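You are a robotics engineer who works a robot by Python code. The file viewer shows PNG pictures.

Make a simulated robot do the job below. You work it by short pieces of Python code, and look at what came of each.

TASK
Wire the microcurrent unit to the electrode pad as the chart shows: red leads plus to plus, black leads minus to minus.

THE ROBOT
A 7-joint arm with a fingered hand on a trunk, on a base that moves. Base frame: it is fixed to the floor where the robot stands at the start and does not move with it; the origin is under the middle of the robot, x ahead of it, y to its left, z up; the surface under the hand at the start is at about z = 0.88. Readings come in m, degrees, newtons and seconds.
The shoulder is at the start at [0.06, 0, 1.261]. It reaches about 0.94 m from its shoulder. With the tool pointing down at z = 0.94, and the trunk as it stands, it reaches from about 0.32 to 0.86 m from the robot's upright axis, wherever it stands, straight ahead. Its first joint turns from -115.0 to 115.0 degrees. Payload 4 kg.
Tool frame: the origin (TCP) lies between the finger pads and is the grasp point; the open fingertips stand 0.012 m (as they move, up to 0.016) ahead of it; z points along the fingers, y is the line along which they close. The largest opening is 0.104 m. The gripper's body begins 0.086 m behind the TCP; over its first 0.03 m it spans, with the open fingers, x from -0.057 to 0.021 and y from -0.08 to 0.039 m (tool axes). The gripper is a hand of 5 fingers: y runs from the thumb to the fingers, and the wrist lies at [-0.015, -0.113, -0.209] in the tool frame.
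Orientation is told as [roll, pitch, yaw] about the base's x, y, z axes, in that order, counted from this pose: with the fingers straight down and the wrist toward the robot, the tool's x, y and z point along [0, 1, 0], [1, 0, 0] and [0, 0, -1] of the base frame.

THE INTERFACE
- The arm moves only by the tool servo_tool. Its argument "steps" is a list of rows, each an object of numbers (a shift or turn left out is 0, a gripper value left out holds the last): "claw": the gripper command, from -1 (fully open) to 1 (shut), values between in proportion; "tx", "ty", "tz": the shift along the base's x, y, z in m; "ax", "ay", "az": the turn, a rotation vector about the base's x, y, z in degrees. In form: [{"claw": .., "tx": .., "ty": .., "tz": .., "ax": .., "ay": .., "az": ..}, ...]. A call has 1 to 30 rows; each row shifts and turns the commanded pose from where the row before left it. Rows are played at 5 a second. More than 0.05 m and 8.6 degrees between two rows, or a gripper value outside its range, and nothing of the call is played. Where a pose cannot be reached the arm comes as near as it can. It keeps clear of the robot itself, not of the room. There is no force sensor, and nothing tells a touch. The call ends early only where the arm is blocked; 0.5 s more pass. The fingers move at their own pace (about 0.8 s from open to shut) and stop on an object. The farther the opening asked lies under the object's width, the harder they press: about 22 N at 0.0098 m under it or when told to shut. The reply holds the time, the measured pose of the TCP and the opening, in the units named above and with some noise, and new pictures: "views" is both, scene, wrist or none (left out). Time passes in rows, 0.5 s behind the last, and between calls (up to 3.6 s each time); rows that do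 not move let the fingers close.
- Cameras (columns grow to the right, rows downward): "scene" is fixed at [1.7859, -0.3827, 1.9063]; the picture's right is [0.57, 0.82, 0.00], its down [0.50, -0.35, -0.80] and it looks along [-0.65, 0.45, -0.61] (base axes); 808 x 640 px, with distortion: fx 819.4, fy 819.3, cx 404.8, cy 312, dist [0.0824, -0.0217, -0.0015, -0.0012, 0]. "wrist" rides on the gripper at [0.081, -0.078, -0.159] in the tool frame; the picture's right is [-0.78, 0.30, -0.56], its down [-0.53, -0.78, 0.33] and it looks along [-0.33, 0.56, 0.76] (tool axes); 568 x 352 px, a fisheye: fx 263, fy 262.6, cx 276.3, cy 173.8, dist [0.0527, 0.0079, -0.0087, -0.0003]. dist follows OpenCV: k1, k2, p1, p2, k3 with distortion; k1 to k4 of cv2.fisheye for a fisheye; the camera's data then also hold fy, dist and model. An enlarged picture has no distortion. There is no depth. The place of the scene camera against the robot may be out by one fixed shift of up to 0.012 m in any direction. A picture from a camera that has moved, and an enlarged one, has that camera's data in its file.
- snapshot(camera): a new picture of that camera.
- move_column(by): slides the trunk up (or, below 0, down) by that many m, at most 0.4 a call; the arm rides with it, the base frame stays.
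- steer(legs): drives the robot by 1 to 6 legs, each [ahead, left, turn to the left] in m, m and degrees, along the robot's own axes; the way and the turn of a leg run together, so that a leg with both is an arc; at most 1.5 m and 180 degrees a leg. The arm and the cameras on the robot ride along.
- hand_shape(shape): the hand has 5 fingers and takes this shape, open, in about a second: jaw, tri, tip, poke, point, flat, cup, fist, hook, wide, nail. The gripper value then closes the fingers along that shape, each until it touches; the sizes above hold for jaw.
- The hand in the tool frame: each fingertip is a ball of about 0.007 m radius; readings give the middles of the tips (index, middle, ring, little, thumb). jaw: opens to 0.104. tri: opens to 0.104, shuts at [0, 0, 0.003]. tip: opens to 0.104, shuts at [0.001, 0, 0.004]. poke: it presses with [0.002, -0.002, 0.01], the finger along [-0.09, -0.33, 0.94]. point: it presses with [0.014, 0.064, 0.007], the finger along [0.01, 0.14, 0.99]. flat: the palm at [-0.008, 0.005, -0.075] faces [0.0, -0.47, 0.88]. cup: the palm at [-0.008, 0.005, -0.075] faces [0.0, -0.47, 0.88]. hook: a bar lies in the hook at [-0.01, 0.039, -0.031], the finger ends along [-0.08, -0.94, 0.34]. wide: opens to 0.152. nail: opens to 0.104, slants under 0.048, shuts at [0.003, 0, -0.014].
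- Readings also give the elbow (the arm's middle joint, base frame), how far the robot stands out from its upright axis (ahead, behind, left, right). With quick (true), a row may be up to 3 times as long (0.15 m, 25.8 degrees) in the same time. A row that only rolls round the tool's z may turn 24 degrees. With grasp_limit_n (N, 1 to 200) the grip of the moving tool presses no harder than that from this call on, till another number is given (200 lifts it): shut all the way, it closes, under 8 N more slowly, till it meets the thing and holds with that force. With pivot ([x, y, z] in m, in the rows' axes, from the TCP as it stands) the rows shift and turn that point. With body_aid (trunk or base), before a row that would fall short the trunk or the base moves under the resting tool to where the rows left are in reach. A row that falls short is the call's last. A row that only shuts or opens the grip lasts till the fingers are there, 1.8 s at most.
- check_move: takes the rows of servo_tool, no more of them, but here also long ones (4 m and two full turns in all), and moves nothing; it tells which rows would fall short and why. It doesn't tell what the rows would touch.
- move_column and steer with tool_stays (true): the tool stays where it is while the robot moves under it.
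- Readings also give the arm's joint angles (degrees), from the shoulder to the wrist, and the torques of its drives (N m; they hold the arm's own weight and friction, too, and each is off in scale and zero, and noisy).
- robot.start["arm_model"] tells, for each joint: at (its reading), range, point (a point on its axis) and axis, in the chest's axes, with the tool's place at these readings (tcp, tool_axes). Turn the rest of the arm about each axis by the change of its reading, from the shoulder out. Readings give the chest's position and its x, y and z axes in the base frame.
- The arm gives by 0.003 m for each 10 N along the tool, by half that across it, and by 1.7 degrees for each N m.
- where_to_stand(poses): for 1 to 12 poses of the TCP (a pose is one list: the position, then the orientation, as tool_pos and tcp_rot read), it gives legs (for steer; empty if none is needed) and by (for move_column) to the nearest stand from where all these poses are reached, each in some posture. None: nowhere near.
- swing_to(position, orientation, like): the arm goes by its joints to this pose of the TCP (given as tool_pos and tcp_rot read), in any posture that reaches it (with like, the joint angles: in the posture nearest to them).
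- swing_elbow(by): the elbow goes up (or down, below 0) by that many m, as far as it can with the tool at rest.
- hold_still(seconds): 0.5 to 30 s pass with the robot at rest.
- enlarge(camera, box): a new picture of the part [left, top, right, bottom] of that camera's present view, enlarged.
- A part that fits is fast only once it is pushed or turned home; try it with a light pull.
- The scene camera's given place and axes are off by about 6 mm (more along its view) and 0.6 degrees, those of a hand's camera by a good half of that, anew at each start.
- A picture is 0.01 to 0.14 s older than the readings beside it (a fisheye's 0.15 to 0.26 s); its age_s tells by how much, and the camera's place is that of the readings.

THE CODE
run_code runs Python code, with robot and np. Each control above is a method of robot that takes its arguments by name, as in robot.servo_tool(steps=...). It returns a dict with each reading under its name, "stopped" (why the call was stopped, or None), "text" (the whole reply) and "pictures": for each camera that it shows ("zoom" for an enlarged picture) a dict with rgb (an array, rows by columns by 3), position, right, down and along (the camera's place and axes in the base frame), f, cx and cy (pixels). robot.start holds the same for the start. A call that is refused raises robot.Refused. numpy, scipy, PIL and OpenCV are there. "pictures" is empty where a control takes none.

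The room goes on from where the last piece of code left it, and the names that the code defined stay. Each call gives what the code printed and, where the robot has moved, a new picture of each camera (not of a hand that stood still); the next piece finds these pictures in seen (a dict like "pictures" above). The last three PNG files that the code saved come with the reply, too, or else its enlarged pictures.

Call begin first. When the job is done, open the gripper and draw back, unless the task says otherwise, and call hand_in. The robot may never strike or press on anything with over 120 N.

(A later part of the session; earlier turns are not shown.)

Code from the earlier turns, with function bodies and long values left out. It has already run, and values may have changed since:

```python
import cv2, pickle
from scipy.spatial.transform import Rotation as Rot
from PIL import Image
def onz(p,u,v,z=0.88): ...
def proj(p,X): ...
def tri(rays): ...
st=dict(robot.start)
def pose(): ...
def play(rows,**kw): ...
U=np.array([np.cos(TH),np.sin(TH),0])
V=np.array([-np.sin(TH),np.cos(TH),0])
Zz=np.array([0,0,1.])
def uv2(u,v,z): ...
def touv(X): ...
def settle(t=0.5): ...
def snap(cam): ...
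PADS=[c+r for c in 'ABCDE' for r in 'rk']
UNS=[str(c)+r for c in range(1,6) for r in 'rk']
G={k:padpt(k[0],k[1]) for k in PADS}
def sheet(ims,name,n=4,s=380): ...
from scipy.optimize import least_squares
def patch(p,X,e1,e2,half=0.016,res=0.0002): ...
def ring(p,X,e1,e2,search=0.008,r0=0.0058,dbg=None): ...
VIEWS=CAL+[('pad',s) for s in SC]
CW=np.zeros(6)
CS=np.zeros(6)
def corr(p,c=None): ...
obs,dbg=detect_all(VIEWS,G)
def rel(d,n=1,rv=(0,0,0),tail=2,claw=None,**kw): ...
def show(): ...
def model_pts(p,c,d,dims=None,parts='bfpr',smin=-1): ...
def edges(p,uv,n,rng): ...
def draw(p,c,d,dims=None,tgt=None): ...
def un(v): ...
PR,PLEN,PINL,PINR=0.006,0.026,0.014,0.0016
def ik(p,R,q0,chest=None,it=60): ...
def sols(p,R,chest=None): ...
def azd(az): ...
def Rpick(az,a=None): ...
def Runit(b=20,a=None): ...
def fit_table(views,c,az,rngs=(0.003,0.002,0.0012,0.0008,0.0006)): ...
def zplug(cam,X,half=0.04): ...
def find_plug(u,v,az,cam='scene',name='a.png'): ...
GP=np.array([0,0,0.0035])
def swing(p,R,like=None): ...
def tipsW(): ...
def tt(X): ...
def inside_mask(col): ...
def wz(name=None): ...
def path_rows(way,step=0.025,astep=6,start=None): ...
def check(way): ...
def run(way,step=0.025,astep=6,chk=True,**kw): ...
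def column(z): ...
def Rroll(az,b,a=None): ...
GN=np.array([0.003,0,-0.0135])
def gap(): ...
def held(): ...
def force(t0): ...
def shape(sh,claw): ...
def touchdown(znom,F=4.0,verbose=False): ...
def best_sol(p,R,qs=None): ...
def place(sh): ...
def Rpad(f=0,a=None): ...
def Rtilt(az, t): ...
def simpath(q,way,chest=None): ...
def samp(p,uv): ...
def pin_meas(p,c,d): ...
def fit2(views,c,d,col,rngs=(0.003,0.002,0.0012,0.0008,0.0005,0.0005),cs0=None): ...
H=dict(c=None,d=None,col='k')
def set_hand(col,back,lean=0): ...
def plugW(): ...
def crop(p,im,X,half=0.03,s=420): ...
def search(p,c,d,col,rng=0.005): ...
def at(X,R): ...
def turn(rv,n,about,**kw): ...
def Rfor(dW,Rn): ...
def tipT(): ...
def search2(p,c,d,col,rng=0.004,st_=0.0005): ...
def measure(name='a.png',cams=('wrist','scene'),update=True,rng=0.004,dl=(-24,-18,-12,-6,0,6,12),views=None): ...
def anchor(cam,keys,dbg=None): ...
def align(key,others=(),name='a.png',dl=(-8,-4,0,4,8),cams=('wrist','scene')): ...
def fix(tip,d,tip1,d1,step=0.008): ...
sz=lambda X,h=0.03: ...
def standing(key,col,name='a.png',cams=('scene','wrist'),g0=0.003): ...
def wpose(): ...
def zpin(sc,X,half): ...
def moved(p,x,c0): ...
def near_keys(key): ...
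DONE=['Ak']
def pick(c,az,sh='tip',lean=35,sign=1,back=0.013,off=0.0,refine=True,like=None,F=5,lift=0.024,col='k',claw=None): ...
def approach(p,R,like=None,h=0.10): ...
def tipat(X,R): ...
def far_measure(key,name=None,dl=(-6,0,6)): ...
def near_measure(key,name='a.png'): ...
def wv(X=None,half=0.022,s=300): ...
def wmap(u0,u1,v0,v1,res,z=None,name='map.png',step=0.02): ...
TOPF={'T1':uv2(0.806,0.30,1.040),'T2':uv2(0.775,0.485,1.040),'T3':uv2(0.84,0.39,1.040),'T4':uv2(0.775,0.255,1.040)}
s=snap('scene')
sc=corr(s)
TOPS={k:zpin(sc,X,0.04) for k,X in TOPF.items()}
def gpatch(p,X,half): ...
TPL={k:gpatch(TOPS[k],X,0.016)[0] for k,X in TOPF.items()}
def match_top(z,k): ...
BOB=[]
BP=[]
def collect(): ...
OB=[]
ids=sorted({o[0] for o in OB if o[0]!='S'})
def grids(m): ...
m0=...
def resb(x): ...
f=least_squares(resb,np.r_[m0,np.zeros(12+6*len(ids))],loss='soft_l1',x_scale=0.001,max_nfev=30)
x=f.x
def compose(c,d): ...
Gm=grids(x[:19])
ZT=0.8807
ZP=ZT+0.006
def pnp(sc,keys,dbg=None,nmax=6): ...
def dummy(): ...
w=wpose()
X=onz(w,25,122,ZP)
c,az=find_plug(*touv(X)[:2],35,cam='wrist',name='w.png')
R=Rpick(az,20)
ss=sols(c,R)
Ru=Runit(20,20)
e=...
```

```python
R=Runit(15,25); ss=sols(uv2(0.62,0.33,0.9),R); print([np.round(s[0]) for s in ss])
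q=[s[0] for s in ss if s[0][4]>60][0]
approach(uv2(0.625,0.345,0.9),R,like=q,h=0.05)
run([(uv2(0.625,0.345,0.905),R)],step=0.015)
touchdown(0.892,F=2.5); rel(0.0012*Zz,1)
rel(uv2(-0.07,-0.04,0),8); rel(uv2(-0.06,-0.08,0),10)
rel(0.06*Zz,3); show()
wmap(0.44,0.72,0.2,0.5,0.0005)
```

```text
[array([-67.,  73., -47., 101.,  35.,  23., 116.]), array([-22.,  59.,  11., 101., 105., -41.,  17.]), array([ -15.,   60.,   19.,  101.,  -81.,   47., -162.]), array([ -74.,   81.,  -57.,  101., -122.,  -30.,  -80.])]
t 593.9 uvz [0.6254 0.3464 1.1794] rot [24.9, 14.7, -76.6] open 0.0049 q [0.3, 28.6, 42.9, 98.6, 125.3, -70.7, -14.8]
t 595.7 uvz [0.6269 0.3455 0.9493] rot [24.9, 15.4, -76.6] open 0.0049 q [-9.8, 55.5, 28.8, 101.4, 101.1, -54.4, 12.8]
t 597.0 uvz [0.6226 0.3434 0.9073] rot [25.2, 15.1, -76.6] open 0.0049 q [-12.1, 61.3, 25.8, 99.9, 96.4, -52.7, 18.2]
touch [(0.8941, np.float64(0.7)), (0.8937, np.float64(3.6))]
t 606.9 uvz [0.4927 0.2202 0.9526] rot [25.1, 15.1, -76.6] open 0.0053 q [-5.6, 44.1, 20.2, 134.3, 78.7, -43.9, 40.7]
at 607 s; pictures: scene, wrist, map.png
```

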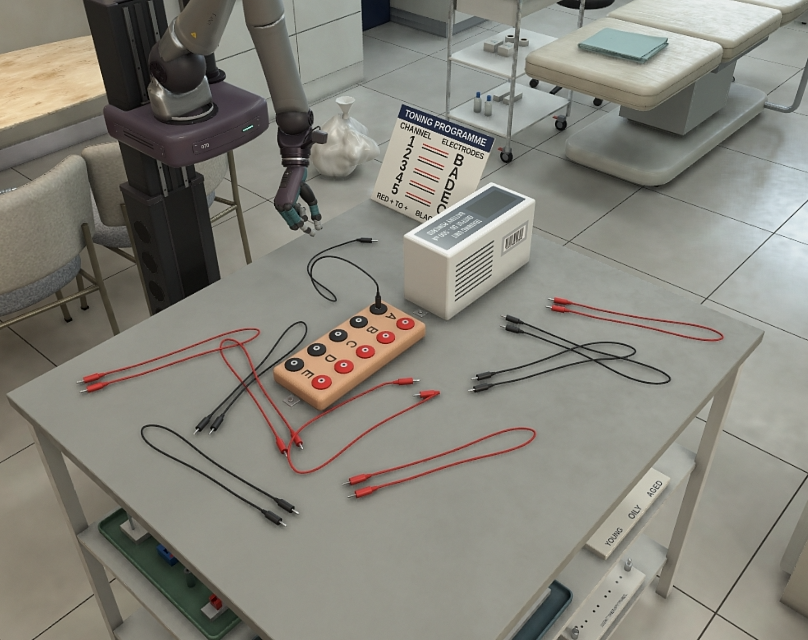

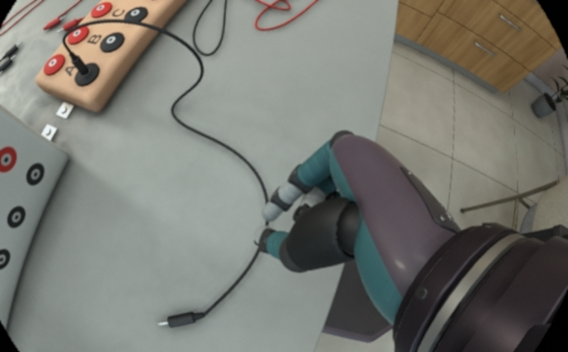

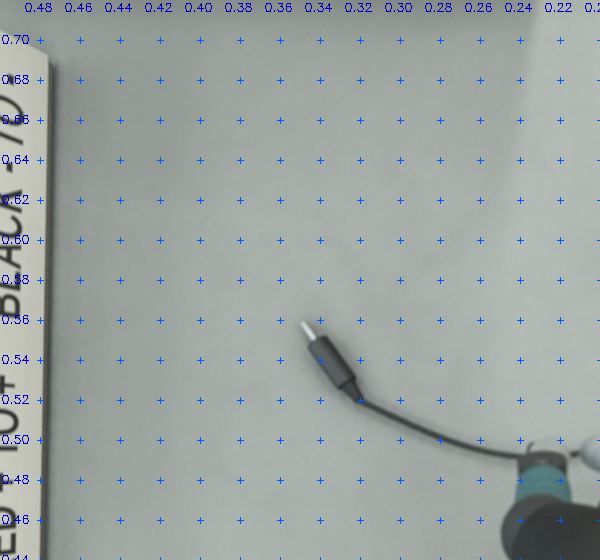

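```python
cw_,azw=find_plug(0.539,0.335,35,cam='wrist',name=None)
c,az=find_plug(0.539,0.335,35,cam='scene',name=None)
if np.linalg.norm(c-cw_)<0.004: c=(c+cw_)/2; az=(az+azw)/2
def approach(p,R,like=None,h=0.10,direct=True):
    if direct and like is None:
        p0,_=pose(); zt=max(p0[2],p[2]+h+0.03)
        way=[(np.array([p0[0],p0[1],zt]),None),(np.array([p[0],p[1],zt]),R),(p+h*Zz,R)]
        if robot.check_move(steps=path_rows(way+[(p,R)],10,60))['text'].startswith('every'): return run(way,step=0.04,chk=False)
    q=best_sol(p,R) if like is None else like
    if q is None: print('no solution'); return False
    if st['tool_pos'][2]<1.17: rel((1.2-st['tool_pos'][2])*Zz,int(np.ceil((1.2-st['tool_pos'][2])/0.04)))
    pa=np.array([p[0],p[1],1.18]); qa=q
    for z in np.linspace(p[2],1.18,5)[1:]: qa=ik(np.array([p[0],p[1],z]),R,qa,it=25)[0]
    swing(pa,R,like=qa)
    return run([(p+h*Zz,R)],step=0.04)
ok=pick(c,az,'nail',20,back=0.016,refine=False)
ims=[wz()['rgb']]
if ok:
    Ru=Runit(20,20)
    ok=run([(tipat(G['2k']-0.135*U+0.006*Zz,Ru),Ru)],step=0.025); ims.append(wz()['rgb']); print(gap())
    if held(): tip,d=far_measure('2k','a.png',dl=(-12,-6,0,6)); print((touv(tip-G['2k'])*1000).round(1),touv(d))
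sheet(ims,'b.png',n=2,s=300)
```

```text
wrist plug mid [0.5405 0.3401 0.8867] az 34.6 err mm 0.02 score 0.8
scene plug mid [0.5365 0.3379 0.8867] az 34.8 err mm 0.02 score 3.3
t 616.2 uvz [0.534  0.3386 0.9749] rot [20.1, -0.2, -41.3] open 0.0053 q [-19.5, 45.3, 23.7, 123.8, 81.2, -54.2, 8.0]
t 620.6 uvz [0.534  0.3384 0.9055] rot [20.1, -0.3, -42.0] open 0.022 q [-21.9, 58.0, 20.0, 119.5, 72.4, -55.8, 17.9]
touch [(0.8751, np.float64(0.2)), (0.8741, np.float64(-0.2)), (0.8738, np.float64(1.1)), (0.8737, np.float64(5.5))]
gap 0.0221 0.0104 open 0.0
at 629 s; pictures: scene, wrist, b.png
```

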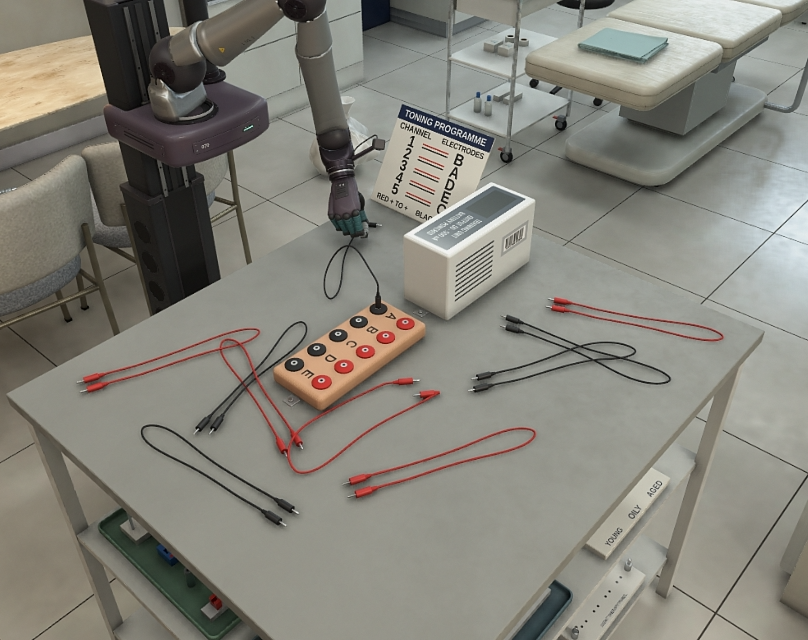

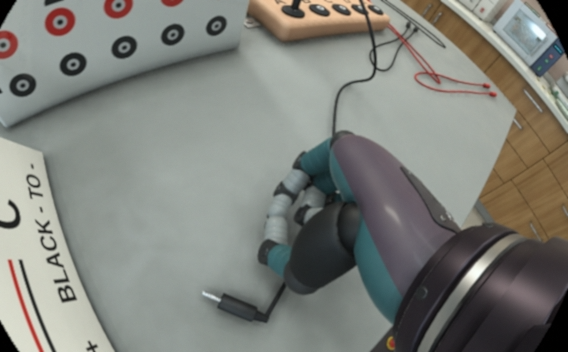

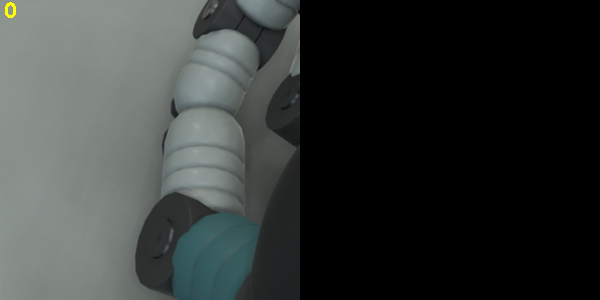

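```python
def locate(u,v,col,cam='scene',rad=0.04,azs=None,name='a.png',quiet=False):
    X0=uv2(u,v,ZP); z=zplug(cam,X0,rad+0.035); k=z['f']/((X0-z['position'])@z['along'])
    g=np.arange(-rad,rad+1e-6,0.001); A,B=[m.ravel() for m in np.meshgrid(g,g)]; m=np.hypot(A,B)<=rad; C=X0+A[m,None]*U+B[m,None]*V
    I0=samp(z,proj(z,C))
    isc=(lambda I:(I[...,0]>1.5*I[...,1])) if col=='r' else (lambda I:(I.mean(-1)<88)&(I[...,0]<1.4*I[...,1]))
    C=C[isc(I0)]
    if not len(C): print('nothing of that colour'); return None,None,0
    Xm=C.mean(0); uvC=proj(z,C); best=(-1,)
    for az in (np.arange(-180,180,8) if azs is None else azs):
        d=azd(az); uv,n,kk,s=model_pts(z,Xm+0.013*d,d,parts='bfr'); u0=proj(z,Xm)[0]; sh=(uvC-u0)[:,None]
        I=samp(z,uv-n*0.0011*k+sh); O=samp(z,uv+n*0.0011*k+sh)
        sc=(np.clip((I[...,0]-I[...,1])-(O[...,0]-O[...,1]),0,35)/35 if col=='r' else np.clip(O.mean(2)-I.mean(2),0,20)/20*(I.mean(2)<88)).mean(1)
        rel_=isc(samp(z,proj(z,Xm-np.array([[0.018],[0.020],[0.022]])*d)+sh)).mean(1); pin=1-isc(samp(z,proj(z,Xm+np.array([[0.021],[0.023],[0.025]])*d)+sh)).mean(1)
        sc=sc+0.15*rel_+0.15*pin-0.1*(np.linalg.norm(C-X0,axis=1)/rad)**2; i=sc.argmax()
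        if sc[i]>best[0]: best=(sc[i],C[i],az)
    sc,X,az=best; c,az,e=fit_table([z],X+0.013*azd(az),az,rngs=(0.0015,0.0012,0.0008,0.0006))
    if not quiet: print(cam,'plug mid',touv(c-0.013*azd(az))[:2],'az %.1f score %.2f err %.2f'%(az,sc,e))
    if name: Image.fromarray(crop(z,draw(z,c,azd(az)),c-0.013*azd(az),0.06,420)).save(name)
    return c,az,sc
play([{'claw':0.58},{}]); rel(0.05*Zz,2)
for i in range(3):
    c,az,sc=locate(0.545,0.385,'k','wrist',0.05); settle(4)
c,az,sc=locate(0.545,0.385,'k','scene',0.05,name='b.png')
```

```text
wrist plug mid [0.499  0.3916] az 32.2 score 1.03 err 0.14
wrist plug mid [0.4997 0.3918] az 32.3 score 1.02 err 0.16
wrist plug mid [0.4997 0.3918] az 32.2 score 1.01 err 0.15
scene plug mid [0.5   0.391] az 30.7 score 1.19 err 0.12
at 643 s; pictures: scene, wrist, a.png, b.png
```

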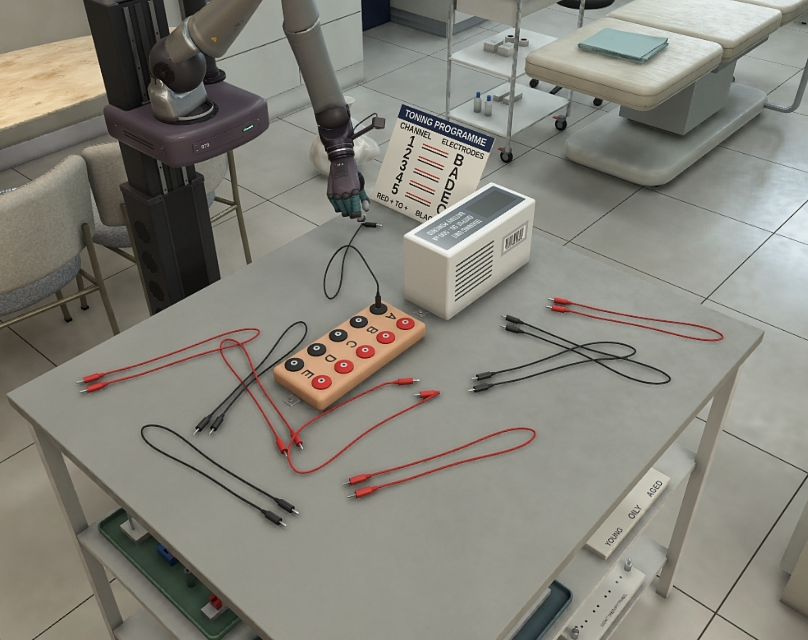

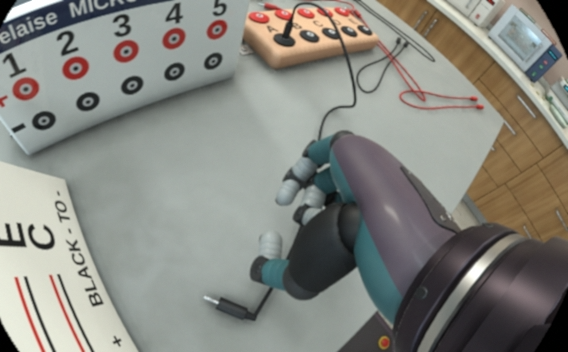

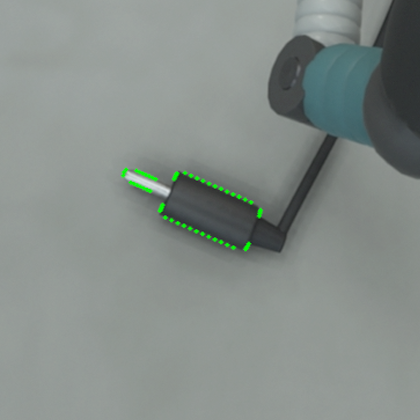

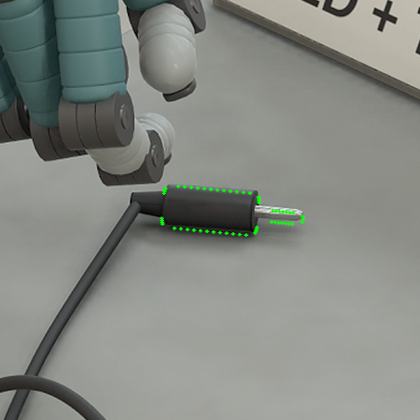

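```python
def pick(c,az,sh='nail',lean=20,sign=1,back=0.015,off=0.0,like=None,F=5,lift=0.024,col='k',claw=None):
    a2=lambda az:az if sign>0 else az+180
    R=Rpick(a2(az),lean); g=GN if sh=='nail' else GP; X=c-back*azd(az)
    if not approach(X-R@g,R,like): return False
    shape(sh,claw or (0.58 if sh=='nail' else 0.63))
    if not run([(X-R@g+0.045*Zz-0.025*azd(az)*sign+0.012*R[:,1]*0,R)],step=0.03): return False
    res=[locate(*touv(c-0.013*azd(az))[:2],col,cam,0.008,azs=az+np.arange(-16,17,4),name='w.png' if cam=='wrist' else None) for cam in ('scene','wrist')]
    good=[r for r in res if r[2]>0.8]
    if not good: print('plug not confirmed'); return False
    c=np.mean([r[0] for r in good],0); az=np.mean([r[1] for r in good])
    R=Rpick(a2(az),lean); X=c-back*azd(az)
    run([(X-R@g+0.035*Zz+off*R[:,1],R),(X-R@g+0.016*Zz+off*R[:,1],R)],step=0.015,chk=False)
    touchdown(0.873 if sh=='nail' else 0.8915)
    play([{'claw':1.0},{},{}],grasp_limit_n=F); g0=gap()
    rel(lift*Zz,int(np.ceil(lift/0.008))); print('gap',round(g0,4),round(gap(),4),'open',st['opening'])
    f=np.array(st['fingertips']); a=np.radians(lean); d=np.array([np.cos(a),0,np.sin(a)])*sign; up=np.array([np.sin(a),0,-np.cos(a)])
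    gg=np.array([g[0],(f[0,1]+f[4,1])/2,g[2]]); H.update(c=gg+back*d-(0.003 if sh=='tip' else 0.0015)*up,d=d,col=col,g=gg)
    return held()
ok=pick(c,az,'nail',20,back=0.015)
ims=[wz()['rgb']]
if ok:
    Ru=Runit(20,20)
    ok=run([(tipat(G['2k']-0.135*U+0.006*Zz,Ru),Ru)],step=0.025); ims.append(wz()['rgb']); print(gap())
    if held(): tip,d=far_measure('2k','a.png',dl=(-12,-6,0,6)); print((touv(tip-G['2k'])*1000).round(1),touv(d))
sheet(ims,'b.png',n=2,s=300)
```

```text
t 644.9 uvz [0.4988 0.3892 0.9727] rot [20.1, -0.3, -45.4] open 0.0218 q [-28.1, 47.8, 26.9, 119.7, 92.7, -60.6, 10.1]
t 646.5 uvz [0.4795 0.3776 0.9177] rot [19.7, 0.3, -46.1] open 0.0218 q [-30.9, 56.7, 23.8, 120.0, 85.6, -59.9, 21.0]
scene plug mid [0.4993 0.392 ] az 33.0 score 1.29 err 0.07
wrist plug mid [0.5009 0.3921] az 32.0 score 1.19 err 0.05
t 648.0 uvz [0.5001 0.3918 0.8869] rot [20.1, -0.1, -44.0] open 0.0218 q [-31.8, 62.3, 21.6, 114.4, 81.8, -59.2, 20.4]
touch [(0.8773, np.float64(-0.4)), (0.8767, np.float64(-0.7)), (0.8735, np.float64(-0.4)), (0.8731, np.float64(1.0)), (0.8736, np.float64(3.6)), (0.8733, np.float64(6.8))]
gap 0.0223 0.024 open 0.0069
t 658.0 uvz [0.5857 0.4286 0.9173] rot [19.8, 19.7, -76.3] open 0.0069 q [-17.6, 60.8, 30.6, 96.6, 107.0, -53.8, 13.3]
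0.024
front [17.1 -1.9 -8. ] lean 29.6 side -1.4 back 15.0 off [ 1.1 -0.4 -1.9] skew 0.6 [(30, 7), (18, 0)] gap 0.0240
   pnp 2k 2r 3k 1k 3r 1r rot [-0.03  0.18 -0.01] shift [-2.1  1.3  0. ] res 0.03
   dist 188.1 skew 0.2 front [16.7 -1.4 -6.8]
[-136.4    5.     4.3] [ 0.9849  0.0836 -0.1514]
at 658 s; pictures: scene, wrist, w.png, a.png, b.png
```

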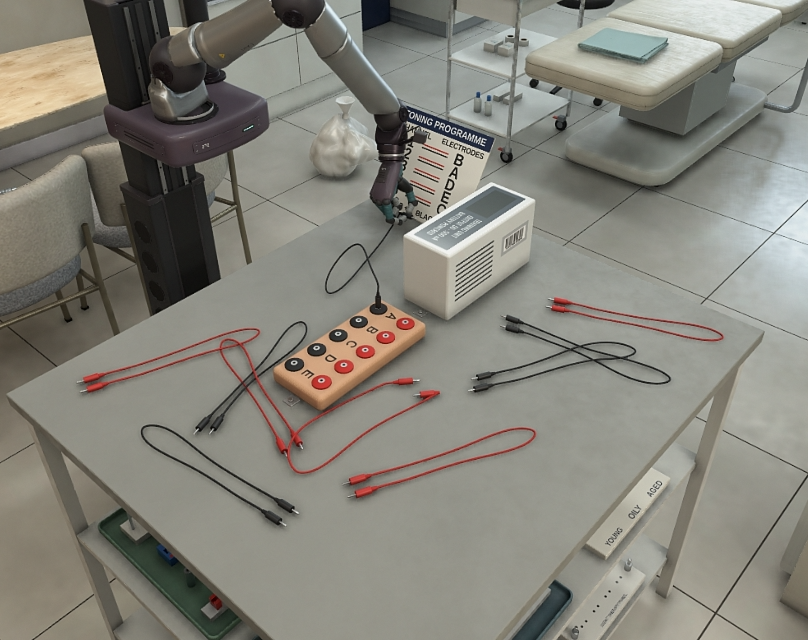

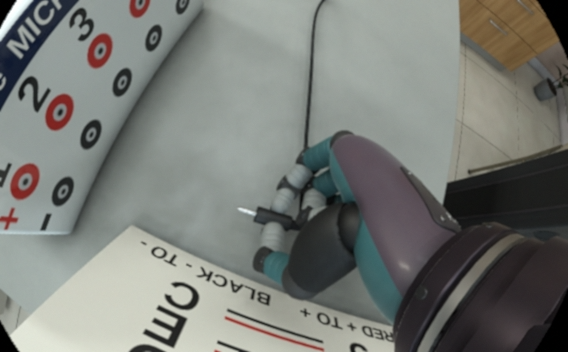

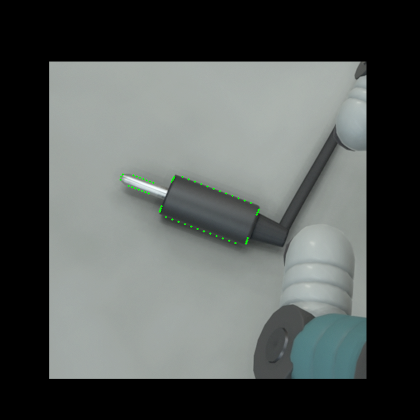

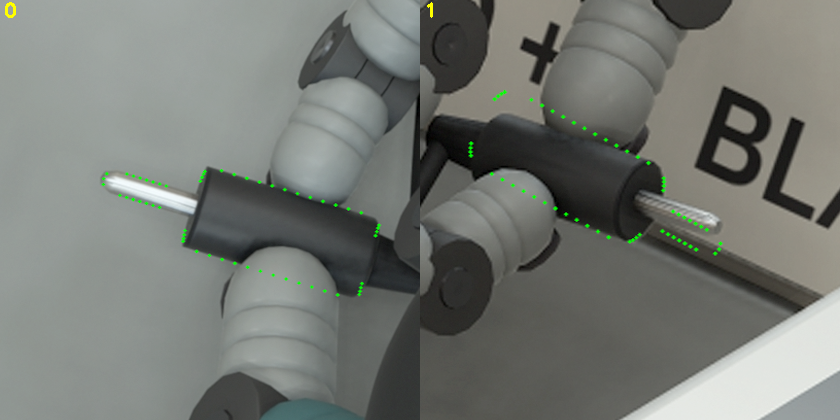

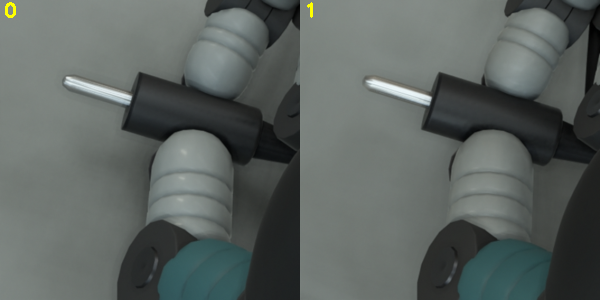

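```python
def caps():
    f=np.array(st['fingertips']); p,R=pose(); ti,tt_=f[0].copy(),f[4].copy()
    if st['shape']=='nail':
        ti[[0,2]]=0.0032,-0.0135; tt_[[0,2]]=0.003,-0.0152
        di=ti+[-0.0005,0.016,-0.006]; dt=tt_+[0,-0.021,-0.006]; pi_=np.array([0.005,di[1]+0.016,-0.040]); mt=np.array([0.005,-0.044,-0.055])
    else:
        di=ti+[0,0.008,-0.016]; dt=tt_+[0,-0.010,-0.021]; pi_=np.array([0.003,0.033,-0.033]); mt=np.array([0.005,-0.034,-0.052])
    L=[(ti,di,0.0066),(tt_,dt,0.0075),(di,di,0.009),(dt,dt,0.0105),(di,pi_,0.008),(dt,mt,0.0105),(pi_,[0.01,0.032,-0.085],0.009),(mt,[0.008,-0.028,-0.085],0.014),
       ([-0.011,0.002,-0.036],[-0.011,0.031,-0.032],0.009),([-0.031,-0.004,-0.043],[-0.031,0.024,-0.037],0.009),([-0.046,-0.006,-0.052],[-0.048,0.013,-0.047],0.009)]
    return [(p+R@np.array(a),p+R@np.array(b),r) for a,b,r in L]
def visible(cam,X,mg=0.0008):
    ok=np.ones(len(X),bool); w=cam-X; w/=np.linalg.norm(w,axis=1,keepdims=True)
    for a,b,r in caps():
        for t in np.linspace(0,1,6):
            q=a+t*(b-a)-X; s=(q*w).sum(1); ok&=~((np.linalg.norm(q-s[:,None]*w,axis=1)<r+mg)&(s>-0.002))
    return ok
_mp=model_pts
def model_X(p,c,d):
    w=p['position']-c; e1=un(np.cross(d,w)); e2=np.cross(e1,d); front=(w@d)>0; out=[]
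    for s in np.linspace(-PLEN+0.003,-0.002,12):
        for sg in (1,-1): out.append(c+s*d+sg*PR*e1)
    for s0,far in ((0,front),(-PLEN,not front)):
        for t in np.radians([-62,-54,-46,-38,38,46,54,62]): out.append(c+s0*d+PR*(np.sin(t)*e1+np.cos(t)*e2*(-1 if far else 1)))
    return np.array(out)
OCC=[True]
def vis(p,c,d): return visible(p['position'],model_X(p,c,d)) if OCC[0] else np.ones(40,bool)
def search2(p,c,d,col,rng=0.004,st_=0.0005):
    w=un(c-p['position']); a=un(np.cross(w,d)); b=np.cross(w,a); k=p['f']/((c-p['position'])@p['along'])
    uv,n,kk,s=model_pts(p,c,d,parts='bfr'); u0=proj(p,c)[0]; vv=vis(p,c,d)
    g=np.arange(-rng,rng+1e-6,st_); I_,J_=[m.ravel() for m in np.meshgrid(g,g)]
    C=c+I_[:,None]*a+J_[:,None]*b; sh=(proj(p,C)-u0)[:,None]; q=uv[None]+sh
    I=samp(p,q-n*0.0005*k); O=samp(p,q+n*0.0005*k)
    if col=='r': sc=np.clip((I[...,0]-I[...,1])-(O[...,0]-O[...,1]),0,35)/35
    else: sc=np.clip(O.mean(2)-I.mean(2),0,20)/20*(I.mean(2)<88)
    wt=np.where(kk=='b',1,1.5)*vv; sc=((sc*wt).sum(1)+0.5*(48-wt.sum()))-(I_**2+J_**2)/0.003**2
    Xp=c+np.linspace(0.007,0.012,4)[:,None]*d; vp=visible(p['position'],Xp) if OCC[0] else np.ones(4,bool)
    Ic=np.stack([samp(p,proj(p,Xp+o*a)[None]+sh) for o in (-0.0009,0,0.0009)]); Io=[samp(p,proj(p,Xp+o*a)[None]+sh) for o in (-0.0027,0.0027)]
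    con=np.minimum(*[np.linalg.norm(Ic-o[None],axis=-1).mean(0) for o in Io])-0.7*np.linalg.norm(Io[0]-Io[1],axis=-1)
    sc=sc+(np.clip(con,0,30)/30*vp).sum(1)*2
    i=sc.argmax(); return sc[i],C[i]
def fit2(views,c,d,col,rngs=(0.0012,0.001,0.0008,0.0005,0.0005),cs0=None):
    e1=un(np.cross(d,[0.3,0.5,0.81])); e2=np.cross(d,e1); d0=d.copy(); mask=inside_mask(col)
    cs0=[c]*len(views) if cs0 is None else cs0; B=[]
    for p,c_ in zip(views,cs0):
        w=un(c_-p['position']); a=un(np.cross(w,d0)); B.append(np.stack([a,np.cross(w,a)]))
    def CD(x,i): return cs0[i]+x[2+2*i:4+2*i]@B[i],un(d0+x[0]*e1+x[1]*e2)
    x=np.zeros(2+2*len(views)); VV=[vis(p,c,d) for p in views]
    for it,rng in enumerate(rngs):
        T=[]
        for i,p in enumerate(views):
            k=p['f']/((c-p['position'])@p['along'])
            uv,n,kk,s=model_pts(p,*CD(x,i),parts='bfr'); off,g=edges(p,uv,n,max(2,rng*k))
            w=np.clip(g/6,0,1)*mask(p,uv,n,off,k,kk,s)*VV[i]*np.where(kk=='b',1,0.6)
            T.append((p,uv+n*off[:,None],n,k,w,pin_meas(p,*CD(x,i)) if it>=1 else []))
        def res(x):
            o=[x[:2]/0.1,x[2:]/0.01]
            for i,(p,tg,n,k,w,pm) in enumerate(T):
                ci,di=CD(x,i); o.append(((model_pts(p,ci,di,parts='bfr')[0]-tg)*n).sum(1)/k/(0.0001+rng/8)*w)
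                if pm: o.append(np.array([(proj(p,ci+s*di)[0]-q)@nn for s,q,nn in pm])/k/0.0002)
            return np.concatenate(o)
        f=least_squares(res,x,loss='cauchy',x_scale=[0.03,0.03]+[1e-3]*(2*len(views))); x=f.x
    cs=[CD(x,i)[0] for i in range(len(views))]; d=CD(x,0)[1]
    info=['%d/%d+%d'%(((t[4]>0.2)&(np.abs(((model_pts(t[0],cs[i],d,parts='bfr')[0]-t[1])*t[2]).sum(1))/t[3]<0.0003)).sum(),VV[i].sum(),len(t[5])) for i,t in enumerate(T)]
    return cs,d,info
a=np.radians(19); H['d']=np.array([np.cos(a),0,np.sin(a)]); H['c']=H['g']+0.015*H['d']+np.array([0,0,0.001])
run([(tipat(uv2(0.615,0.33,0.93),Ru),Ru)],step=0.025)
tip,d=far_measure('2k','a.png',dl=(-8,-4,0,4,8)); print((touv(tip-G['2k'])*1000).round(1),touv(d))
```

```text
t 659.5 uvz [0.5883 0.3323 0.9169] rot [20.2, 20.0, -76.8] open 0.0069 q [-8.3, 55.7, 26.1, 107.8, 99.3, -45.0, 15.4]
front [16.1 -2.9 -8.1] lean 26.7 side -2.7 back 14.2 off [ 0.4 -1.2 -0.9] skew 0.1 ['23/32+7', '16/33+6'] gap 0.0240
   pnp 2k 3k 1k 3r 4k 4r rot [ 0.1   0.08 -0.  ] shift [-0.8  0.3 -1.1] res 0.03
   dist 187.9 skew 0.2 front [16.3 -3.2 -8.6]
[-133.5  -91.4    5.8] [ 0.9928  0.0776 -0.0909]
at 660 s; pictures: scene, wrist, a.png
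```

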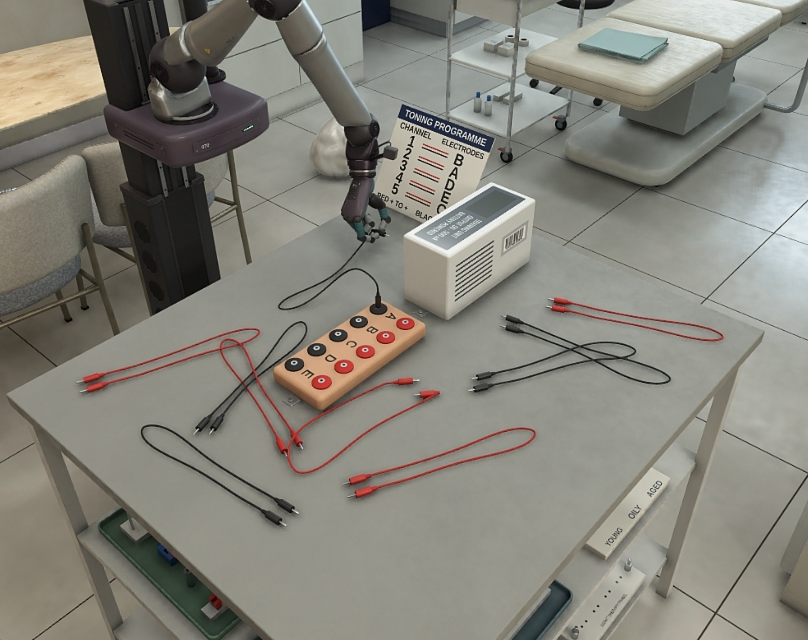

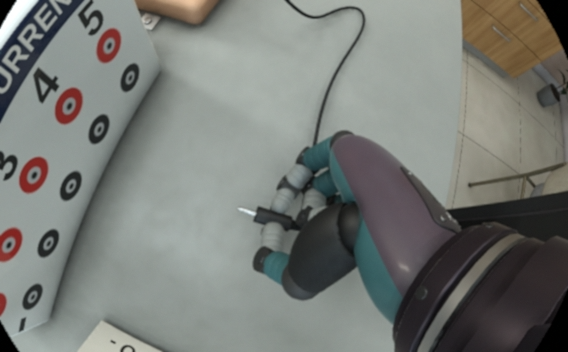

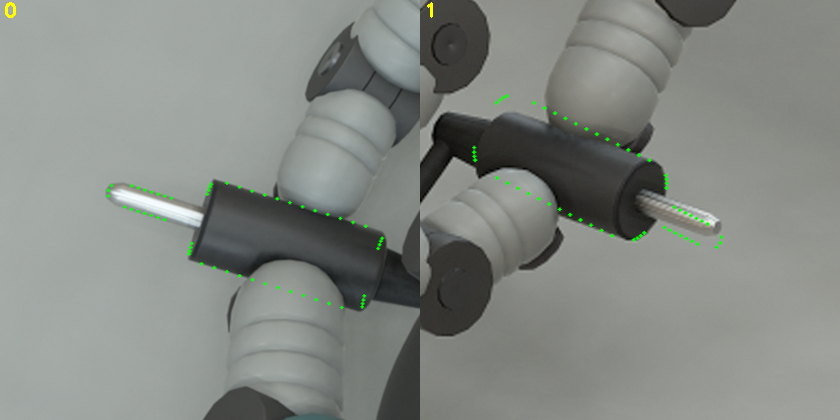

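```python
def measure(name='a.png',cams=('wrist','scene'),update=True,rng=0.004,dl=(-15,-10,-5,0,5,10,15),views=None):
    c,d=plugW(); p,R=pose(); X=c-0.002*d
    if views is None: views=[zplug(cam,X,0.036) for cam in cams]
    gW=p+R@H['g']; vw=views[0]; w=un(c-vw['position']); col=H['col']
    def best_of(v,c,d,ax,angs,rng):
        out=[]
        for a in angs:
            Q=Rot.from_rotvec(ax*a,degrees=True); c2=gW+Q.apply(c-gW); d2=Q.apply(d); sc,c3=search2(v,c2,d2,col,rng); out.append((sc-0.03*abs(a),c3,d2,c2))
        return max(out,key=lambda o:o[0])
    _,c1,d1,_=best_of(vw,c,d,w,(-12,-8,-4,0,4,8,12),rng)
    cs,d2,info=fit2([vw],c1,d1,col); d=un(d2-(d2@w)*w)*np.sqrt(1-(d@w)**2)+(d@w)*w; c=cs[0]; cs0=[c]
    if len(views)>1:
        _,c2,d,cw2=best_of(views[1],c,d,un(np.cross(w,d)),dl,rng); cs0=[search2(vw,cw2,d,col,0.002)[1],c2]
        cs,d,info=fit2(views,cs0[0],d,col,cs0=cs0)
        c,e=tri([(v['position'],un(ci-v['position'])) for v,ci in zip(views,cs)]); c=vw['position']+un(cs[0]-vw['position'])*np.linalg.norm(c-vw['position'])
    else: e=[0]
    ct,dt=(c-p)@R,d@R; g=H['g']; bk=(ct-g)@dt; off=ct-bk*dt-g
    print('front',(ct*1000).round(1),'lean %.1f side %.1f back %.1f'%(np.degrees(np.arctan2(dt[2],dt[0])),np.degrees(np.arcsin(dt[1])),bk*1000),'off',(off*1000).round(1),'skew %.1f'%(2000*e[0]),info,'gap %.4f'%gap())
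    if name: sheet([crop(v,draw(v,ci,d),X) for v,ci in zip(views,cs)],name,n=len(views),s=420)
    if update: H.update(c=ct,d=dt)
    return views,cs,d
tip,d=far_measure('2k','a.png',dl=(-20,-15,-10,-5,0,5,10)); print((touv(tip-G['2k'])*1000).round(1),touv(d))
```

```text
front [16.4 -3.1 -8.4] lean 19.7 side -5.4 back 14.4 off [-0.2 -0.7  0.2] skew 0.2 ['23/32+7', '27/34+7'] gap 0.0240
   pnp 2k 3k 1k 3r 4k 4r rot [ 0.1   0.08 -0.  ] shift [-0.8  0.3 -1.1] res 0.03
   dist 187.4 skew 0.1 front [16.6 -3.4 -9. ]
[-133.3  -91.3    8.1] [0.996  0.0805 0.0397]
at 660 s; pictures: a.png
```

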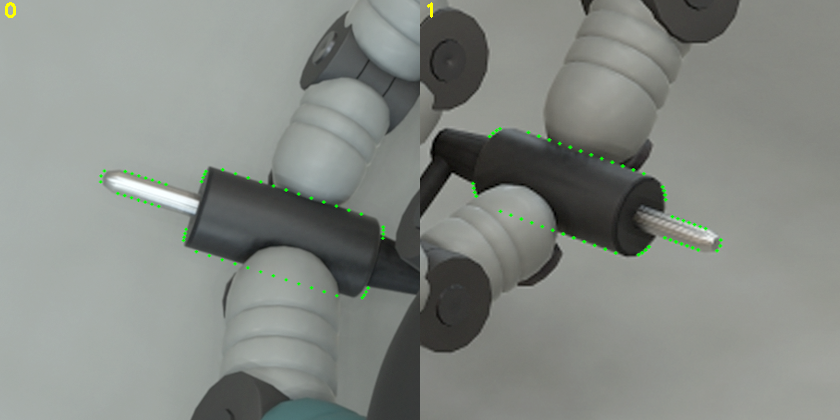

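```python
dU=un(U+0.03*Zz-0.01*V)
fix(tip,d,G['2k']-0.06*U,dU,step=0.025); c,d=plugW(); tip=c+PINL*d
fix(tip,d,G['2k']-0.036*U,dU,step=0.012)
tip,d=near_measure('2k',None)
fix(tip,d,G['2k']-0.024*U,dU,step=0.006)
tip,d=near_measure('2k','b.png')
```

```text
pnp 2k 2r 3k 1k 3r 1r rot [ 0.   -0.05  0.04] shift [-2.4  0.4 -0.1] res 0.04
   tip-socket uvz mm [-35.2   1.9  -0.8] axis [ 0.999 -0.014  0.035] ['27/32+5'] gap 0.0240
   pnp 2r 1k 1r 4r rot [ 0.13  0.15 -0.22] shift [-2.   1.2 -0.9] res 0.02
   tip-socket uvz mm [-24.2   0.6  -1.5] axis [ 1.    -0.012  0.019] ['29/32+0'] gap 0.0240
at 663 s; pictures: scene, wrist, b.png
```

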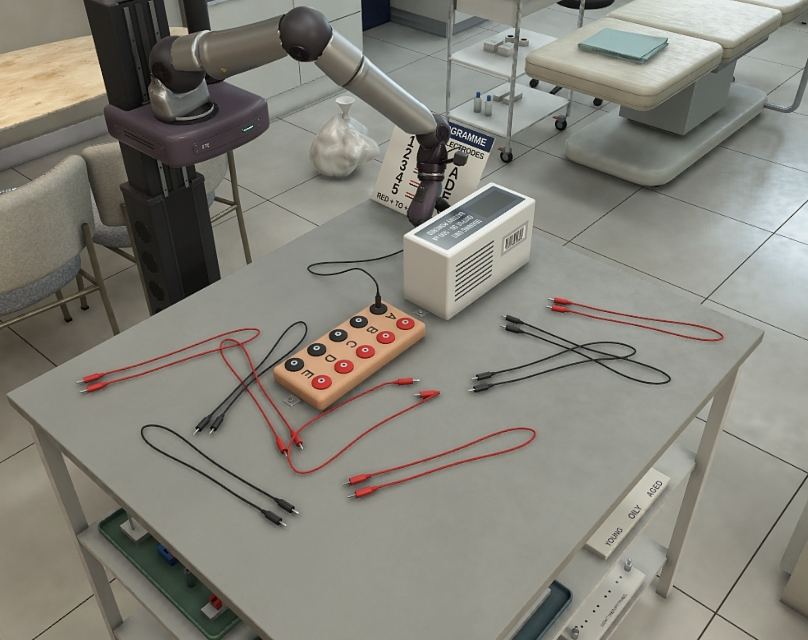

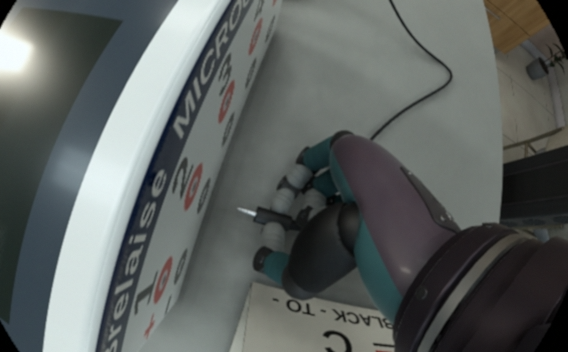

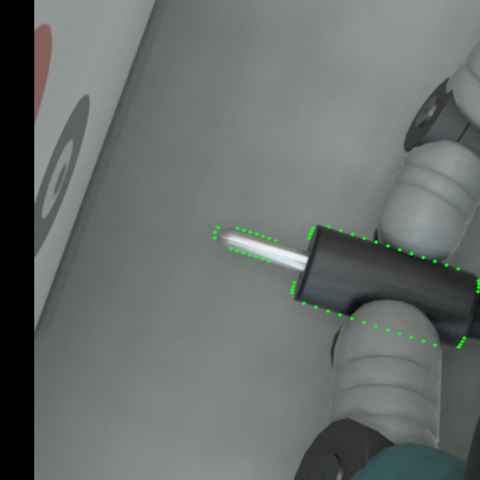

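```python
rel(0.0212*U-0.0006*V+0.001*Zz,6,tail=3); t0=np.array(st['joint torques']); ims=[wv()]; depth=-3.0
for i in range(7):
    rel(0.0015*U,1,tail=1); depth+=1.5; f=force(t0); print(depth,touv(st['tool_pos']),touv(f).round(1),round(gap(),4)); ims.append(wv())
    if f@U<-3 or not held(): break
sheet(ims,'a.png',n=4,s=300)
```

```text
-1.5 [0.7206 0.4248 0.9088] [0.  0.5 0.4] 0.024
0.0 [0.7231 0.4242 0.9104] [ 0.2  0.2 -0. ] 0.024
1.5 [0.7241 0.4247 0.911 ] [-0.6 -0.2 -0.2] 0.024
3.0 [0.7245 0.4246 0.9106] [-2.5 -0.1  0.8] 0.0236
4.5 [0.7273 0.4241 0.9102] [-2.4  0.1 -0. ] 0.022
6.0 [0.7287 0.426  0.9103] [-2.1 -0.3  0.2] 0.0221
7.5 [0.7292 0.4259 0.9101] [-2.6 -0.3 -0.3] 0.0221
at 669 s; pictures: scene, wrist, a.png
```

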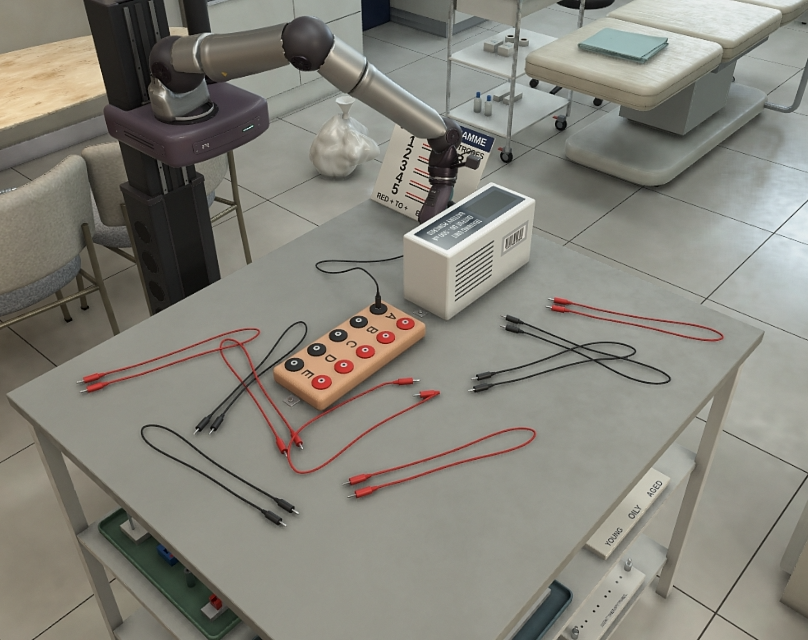

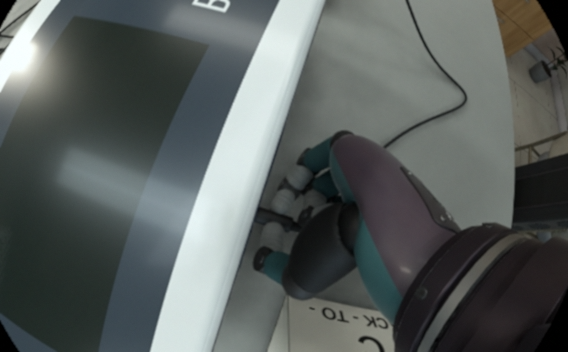

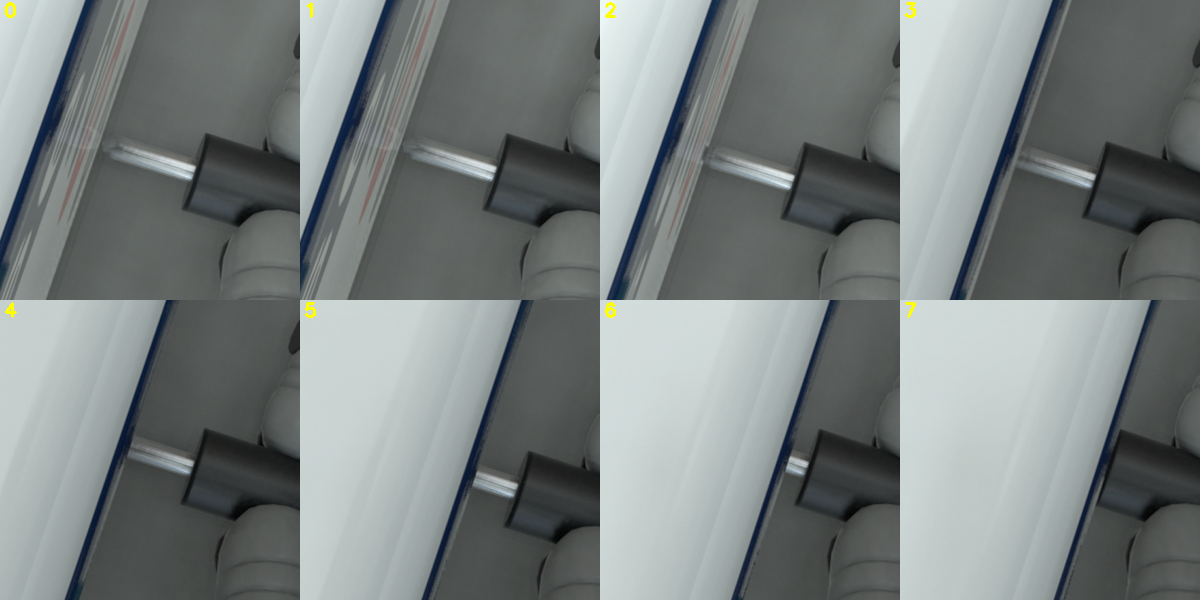

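```python
def push_home(n,t0,maxsteps=10,F=12,Fmax=24,view=None):
    play([{'claw':1.0},{}],grasp_limit_n=F); p0=pose()[0]; log=[]; fm=0; ims=[]; ok=False
    for i in range(maxsteps):
        rel(0.002*n,1,tail=1); f=-force(t0)@n; adv=(pose()[0]-p0)@n*1000; log.append((round(float(adv),1),round(float(f),1),round(gap()*1000,1)))
        if view: ims.append(view())
        if not held(): break
        if fm>7 and f<fm-2.5: ok=True; break
        fm=max(fm,f)
        if f>Fmax: break
    print('push',log,'snap' if ok else 'NO SNAP'); return ok,ims
def pull_test(n,t0):
    log=[]; p0=pose()[0]
    for i in range(8):
        rel(-0.0015*n,1,tail=1); f=-force(t0)@n; log.append((round(float((pose()[0]-p0)@n*1000),1),round(float(f),1)))
        if f<-3.5: break
    rel(0.0015*n,1,tail=1); print('pull',log,'gap',round(gap(),4)); return f<-3.5
ok,ims=push_home(U,t0,view=lambda:cv2.resize(wz()['rgb'],(240,240))); print(st['fingertips'])
sheet(ims,'a.png',n=5,s=240)
```

```text
push [(1.4, 5.1, 20.7), (2.3, 6.4, 20.2), (3.3, 8.0, 20.2), (6.8, 7.5, 19.8), (7.0, 9.4, 20.1), (8.9, 12.9, 20.5), (9.4, 14.8, 19.8), (10.3, 14.8, 20.6), (12.7, 14.5, 20.6), (13.7, 16.3, 20.6)] NO SNAP
[[0.0047, 0.0087, -0.014], [-0.0081, -0.0023, -0.0588], [-0.0253, -0.0041, -0.065], [-0.0373, -0.0049, -0.0704], [0.0025, -0.0119, -0.0163]]
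at 676 s; pictures: scene, wrist, a.png
```

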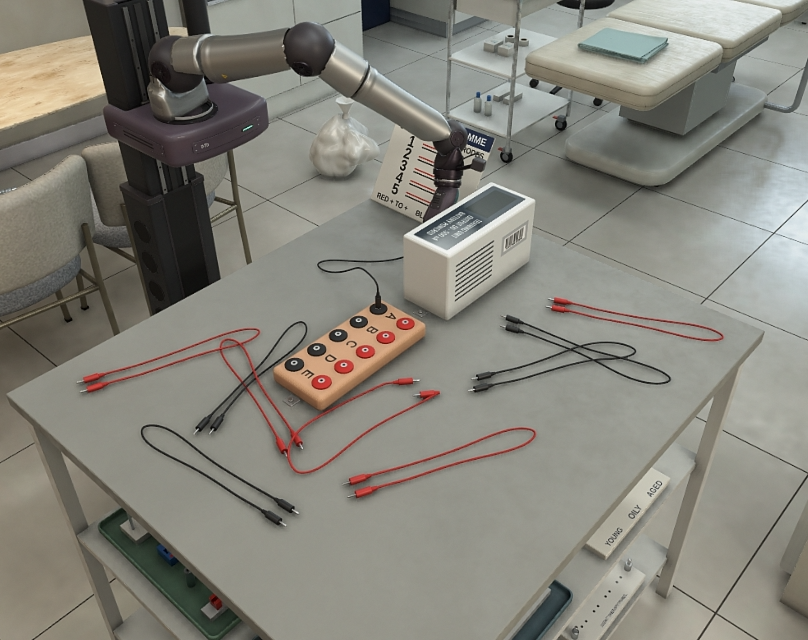

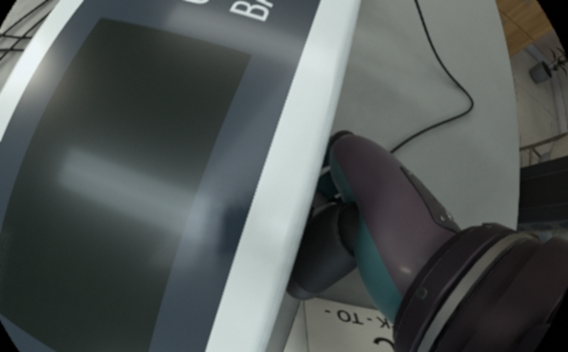

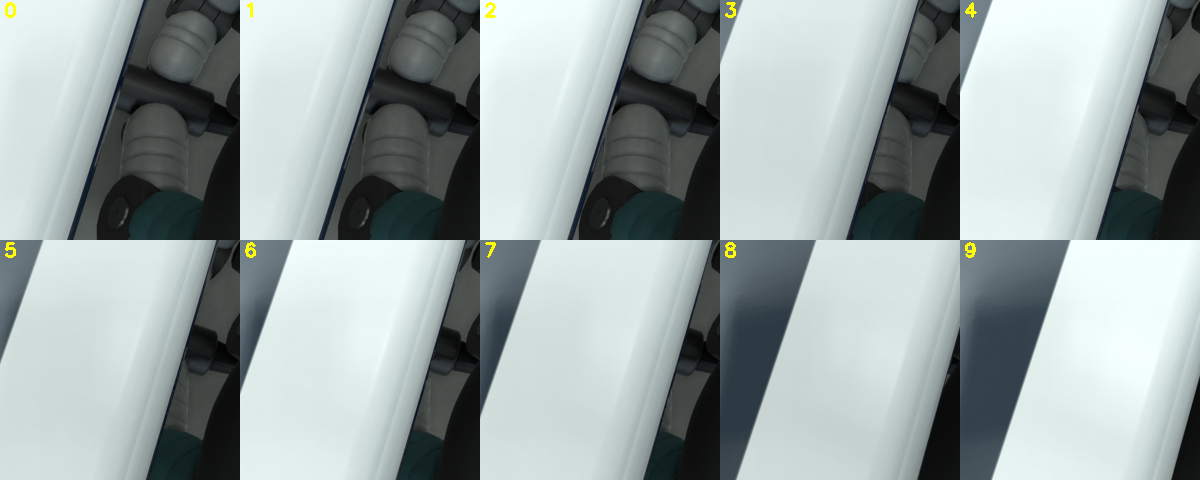

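```python
okp=pull_test(U,t0)
play([{'claw':0.6},{},{}]); rel(0.03*Zz-0.015*U,5); rel(0.02*Zz-0.065*U,4); settle()
def seated(key,col,name='a.png'):
    sc,n_=pnp(wpose(),[k for k in near_keys(key) if k!=key]); n=-Zz if key in PADS else U
    v=zpin(sc,G[key]-0.012*n,0.036)
    r_=[(search2(v,G[key]-gp*n,n,col,0.0015),gp) for gp in (0,0.002,0.004,0.007)]; (sc_,c),gp=max(r_,key=lambda o:o[0][0])
    cs,d,info=fit2([v],c,n,col); X,e=tri([(v['position'],un(cs[0]-v['position'])),(G[key],-n)]); g=float((G[key]-X)@n*1000)
    print(key,'shoulder gap %.1f mm'%g,'miss %.1f'%(e[0]*2000),info)
    if name: Image.fromarray(crop(v,draw(v,G[key],n),G[key]-0.012*n,0.03,420)).save(name)
    return g
seated('2k','k')
```

```text
pull [(0.1, 15.4), (-0.2, 11.9), (-0.6, 8.7), (-1.2, 5.2), (-1.6, 2.8), (-2.8, -0.8), (-3.1, -2.3), (-4.7, -5.1)] gap 0.0208
   pnp 2r 3k 1k 3r 1r 4k rot [0.05 0.02 0.09] shift [-1.7  0.7  0.2] res 0.06
2k shoulder gap 0.7 mm miss 0.1 ['30/40+0']
at 687 s; pictures: scene, wrist, a.png
```

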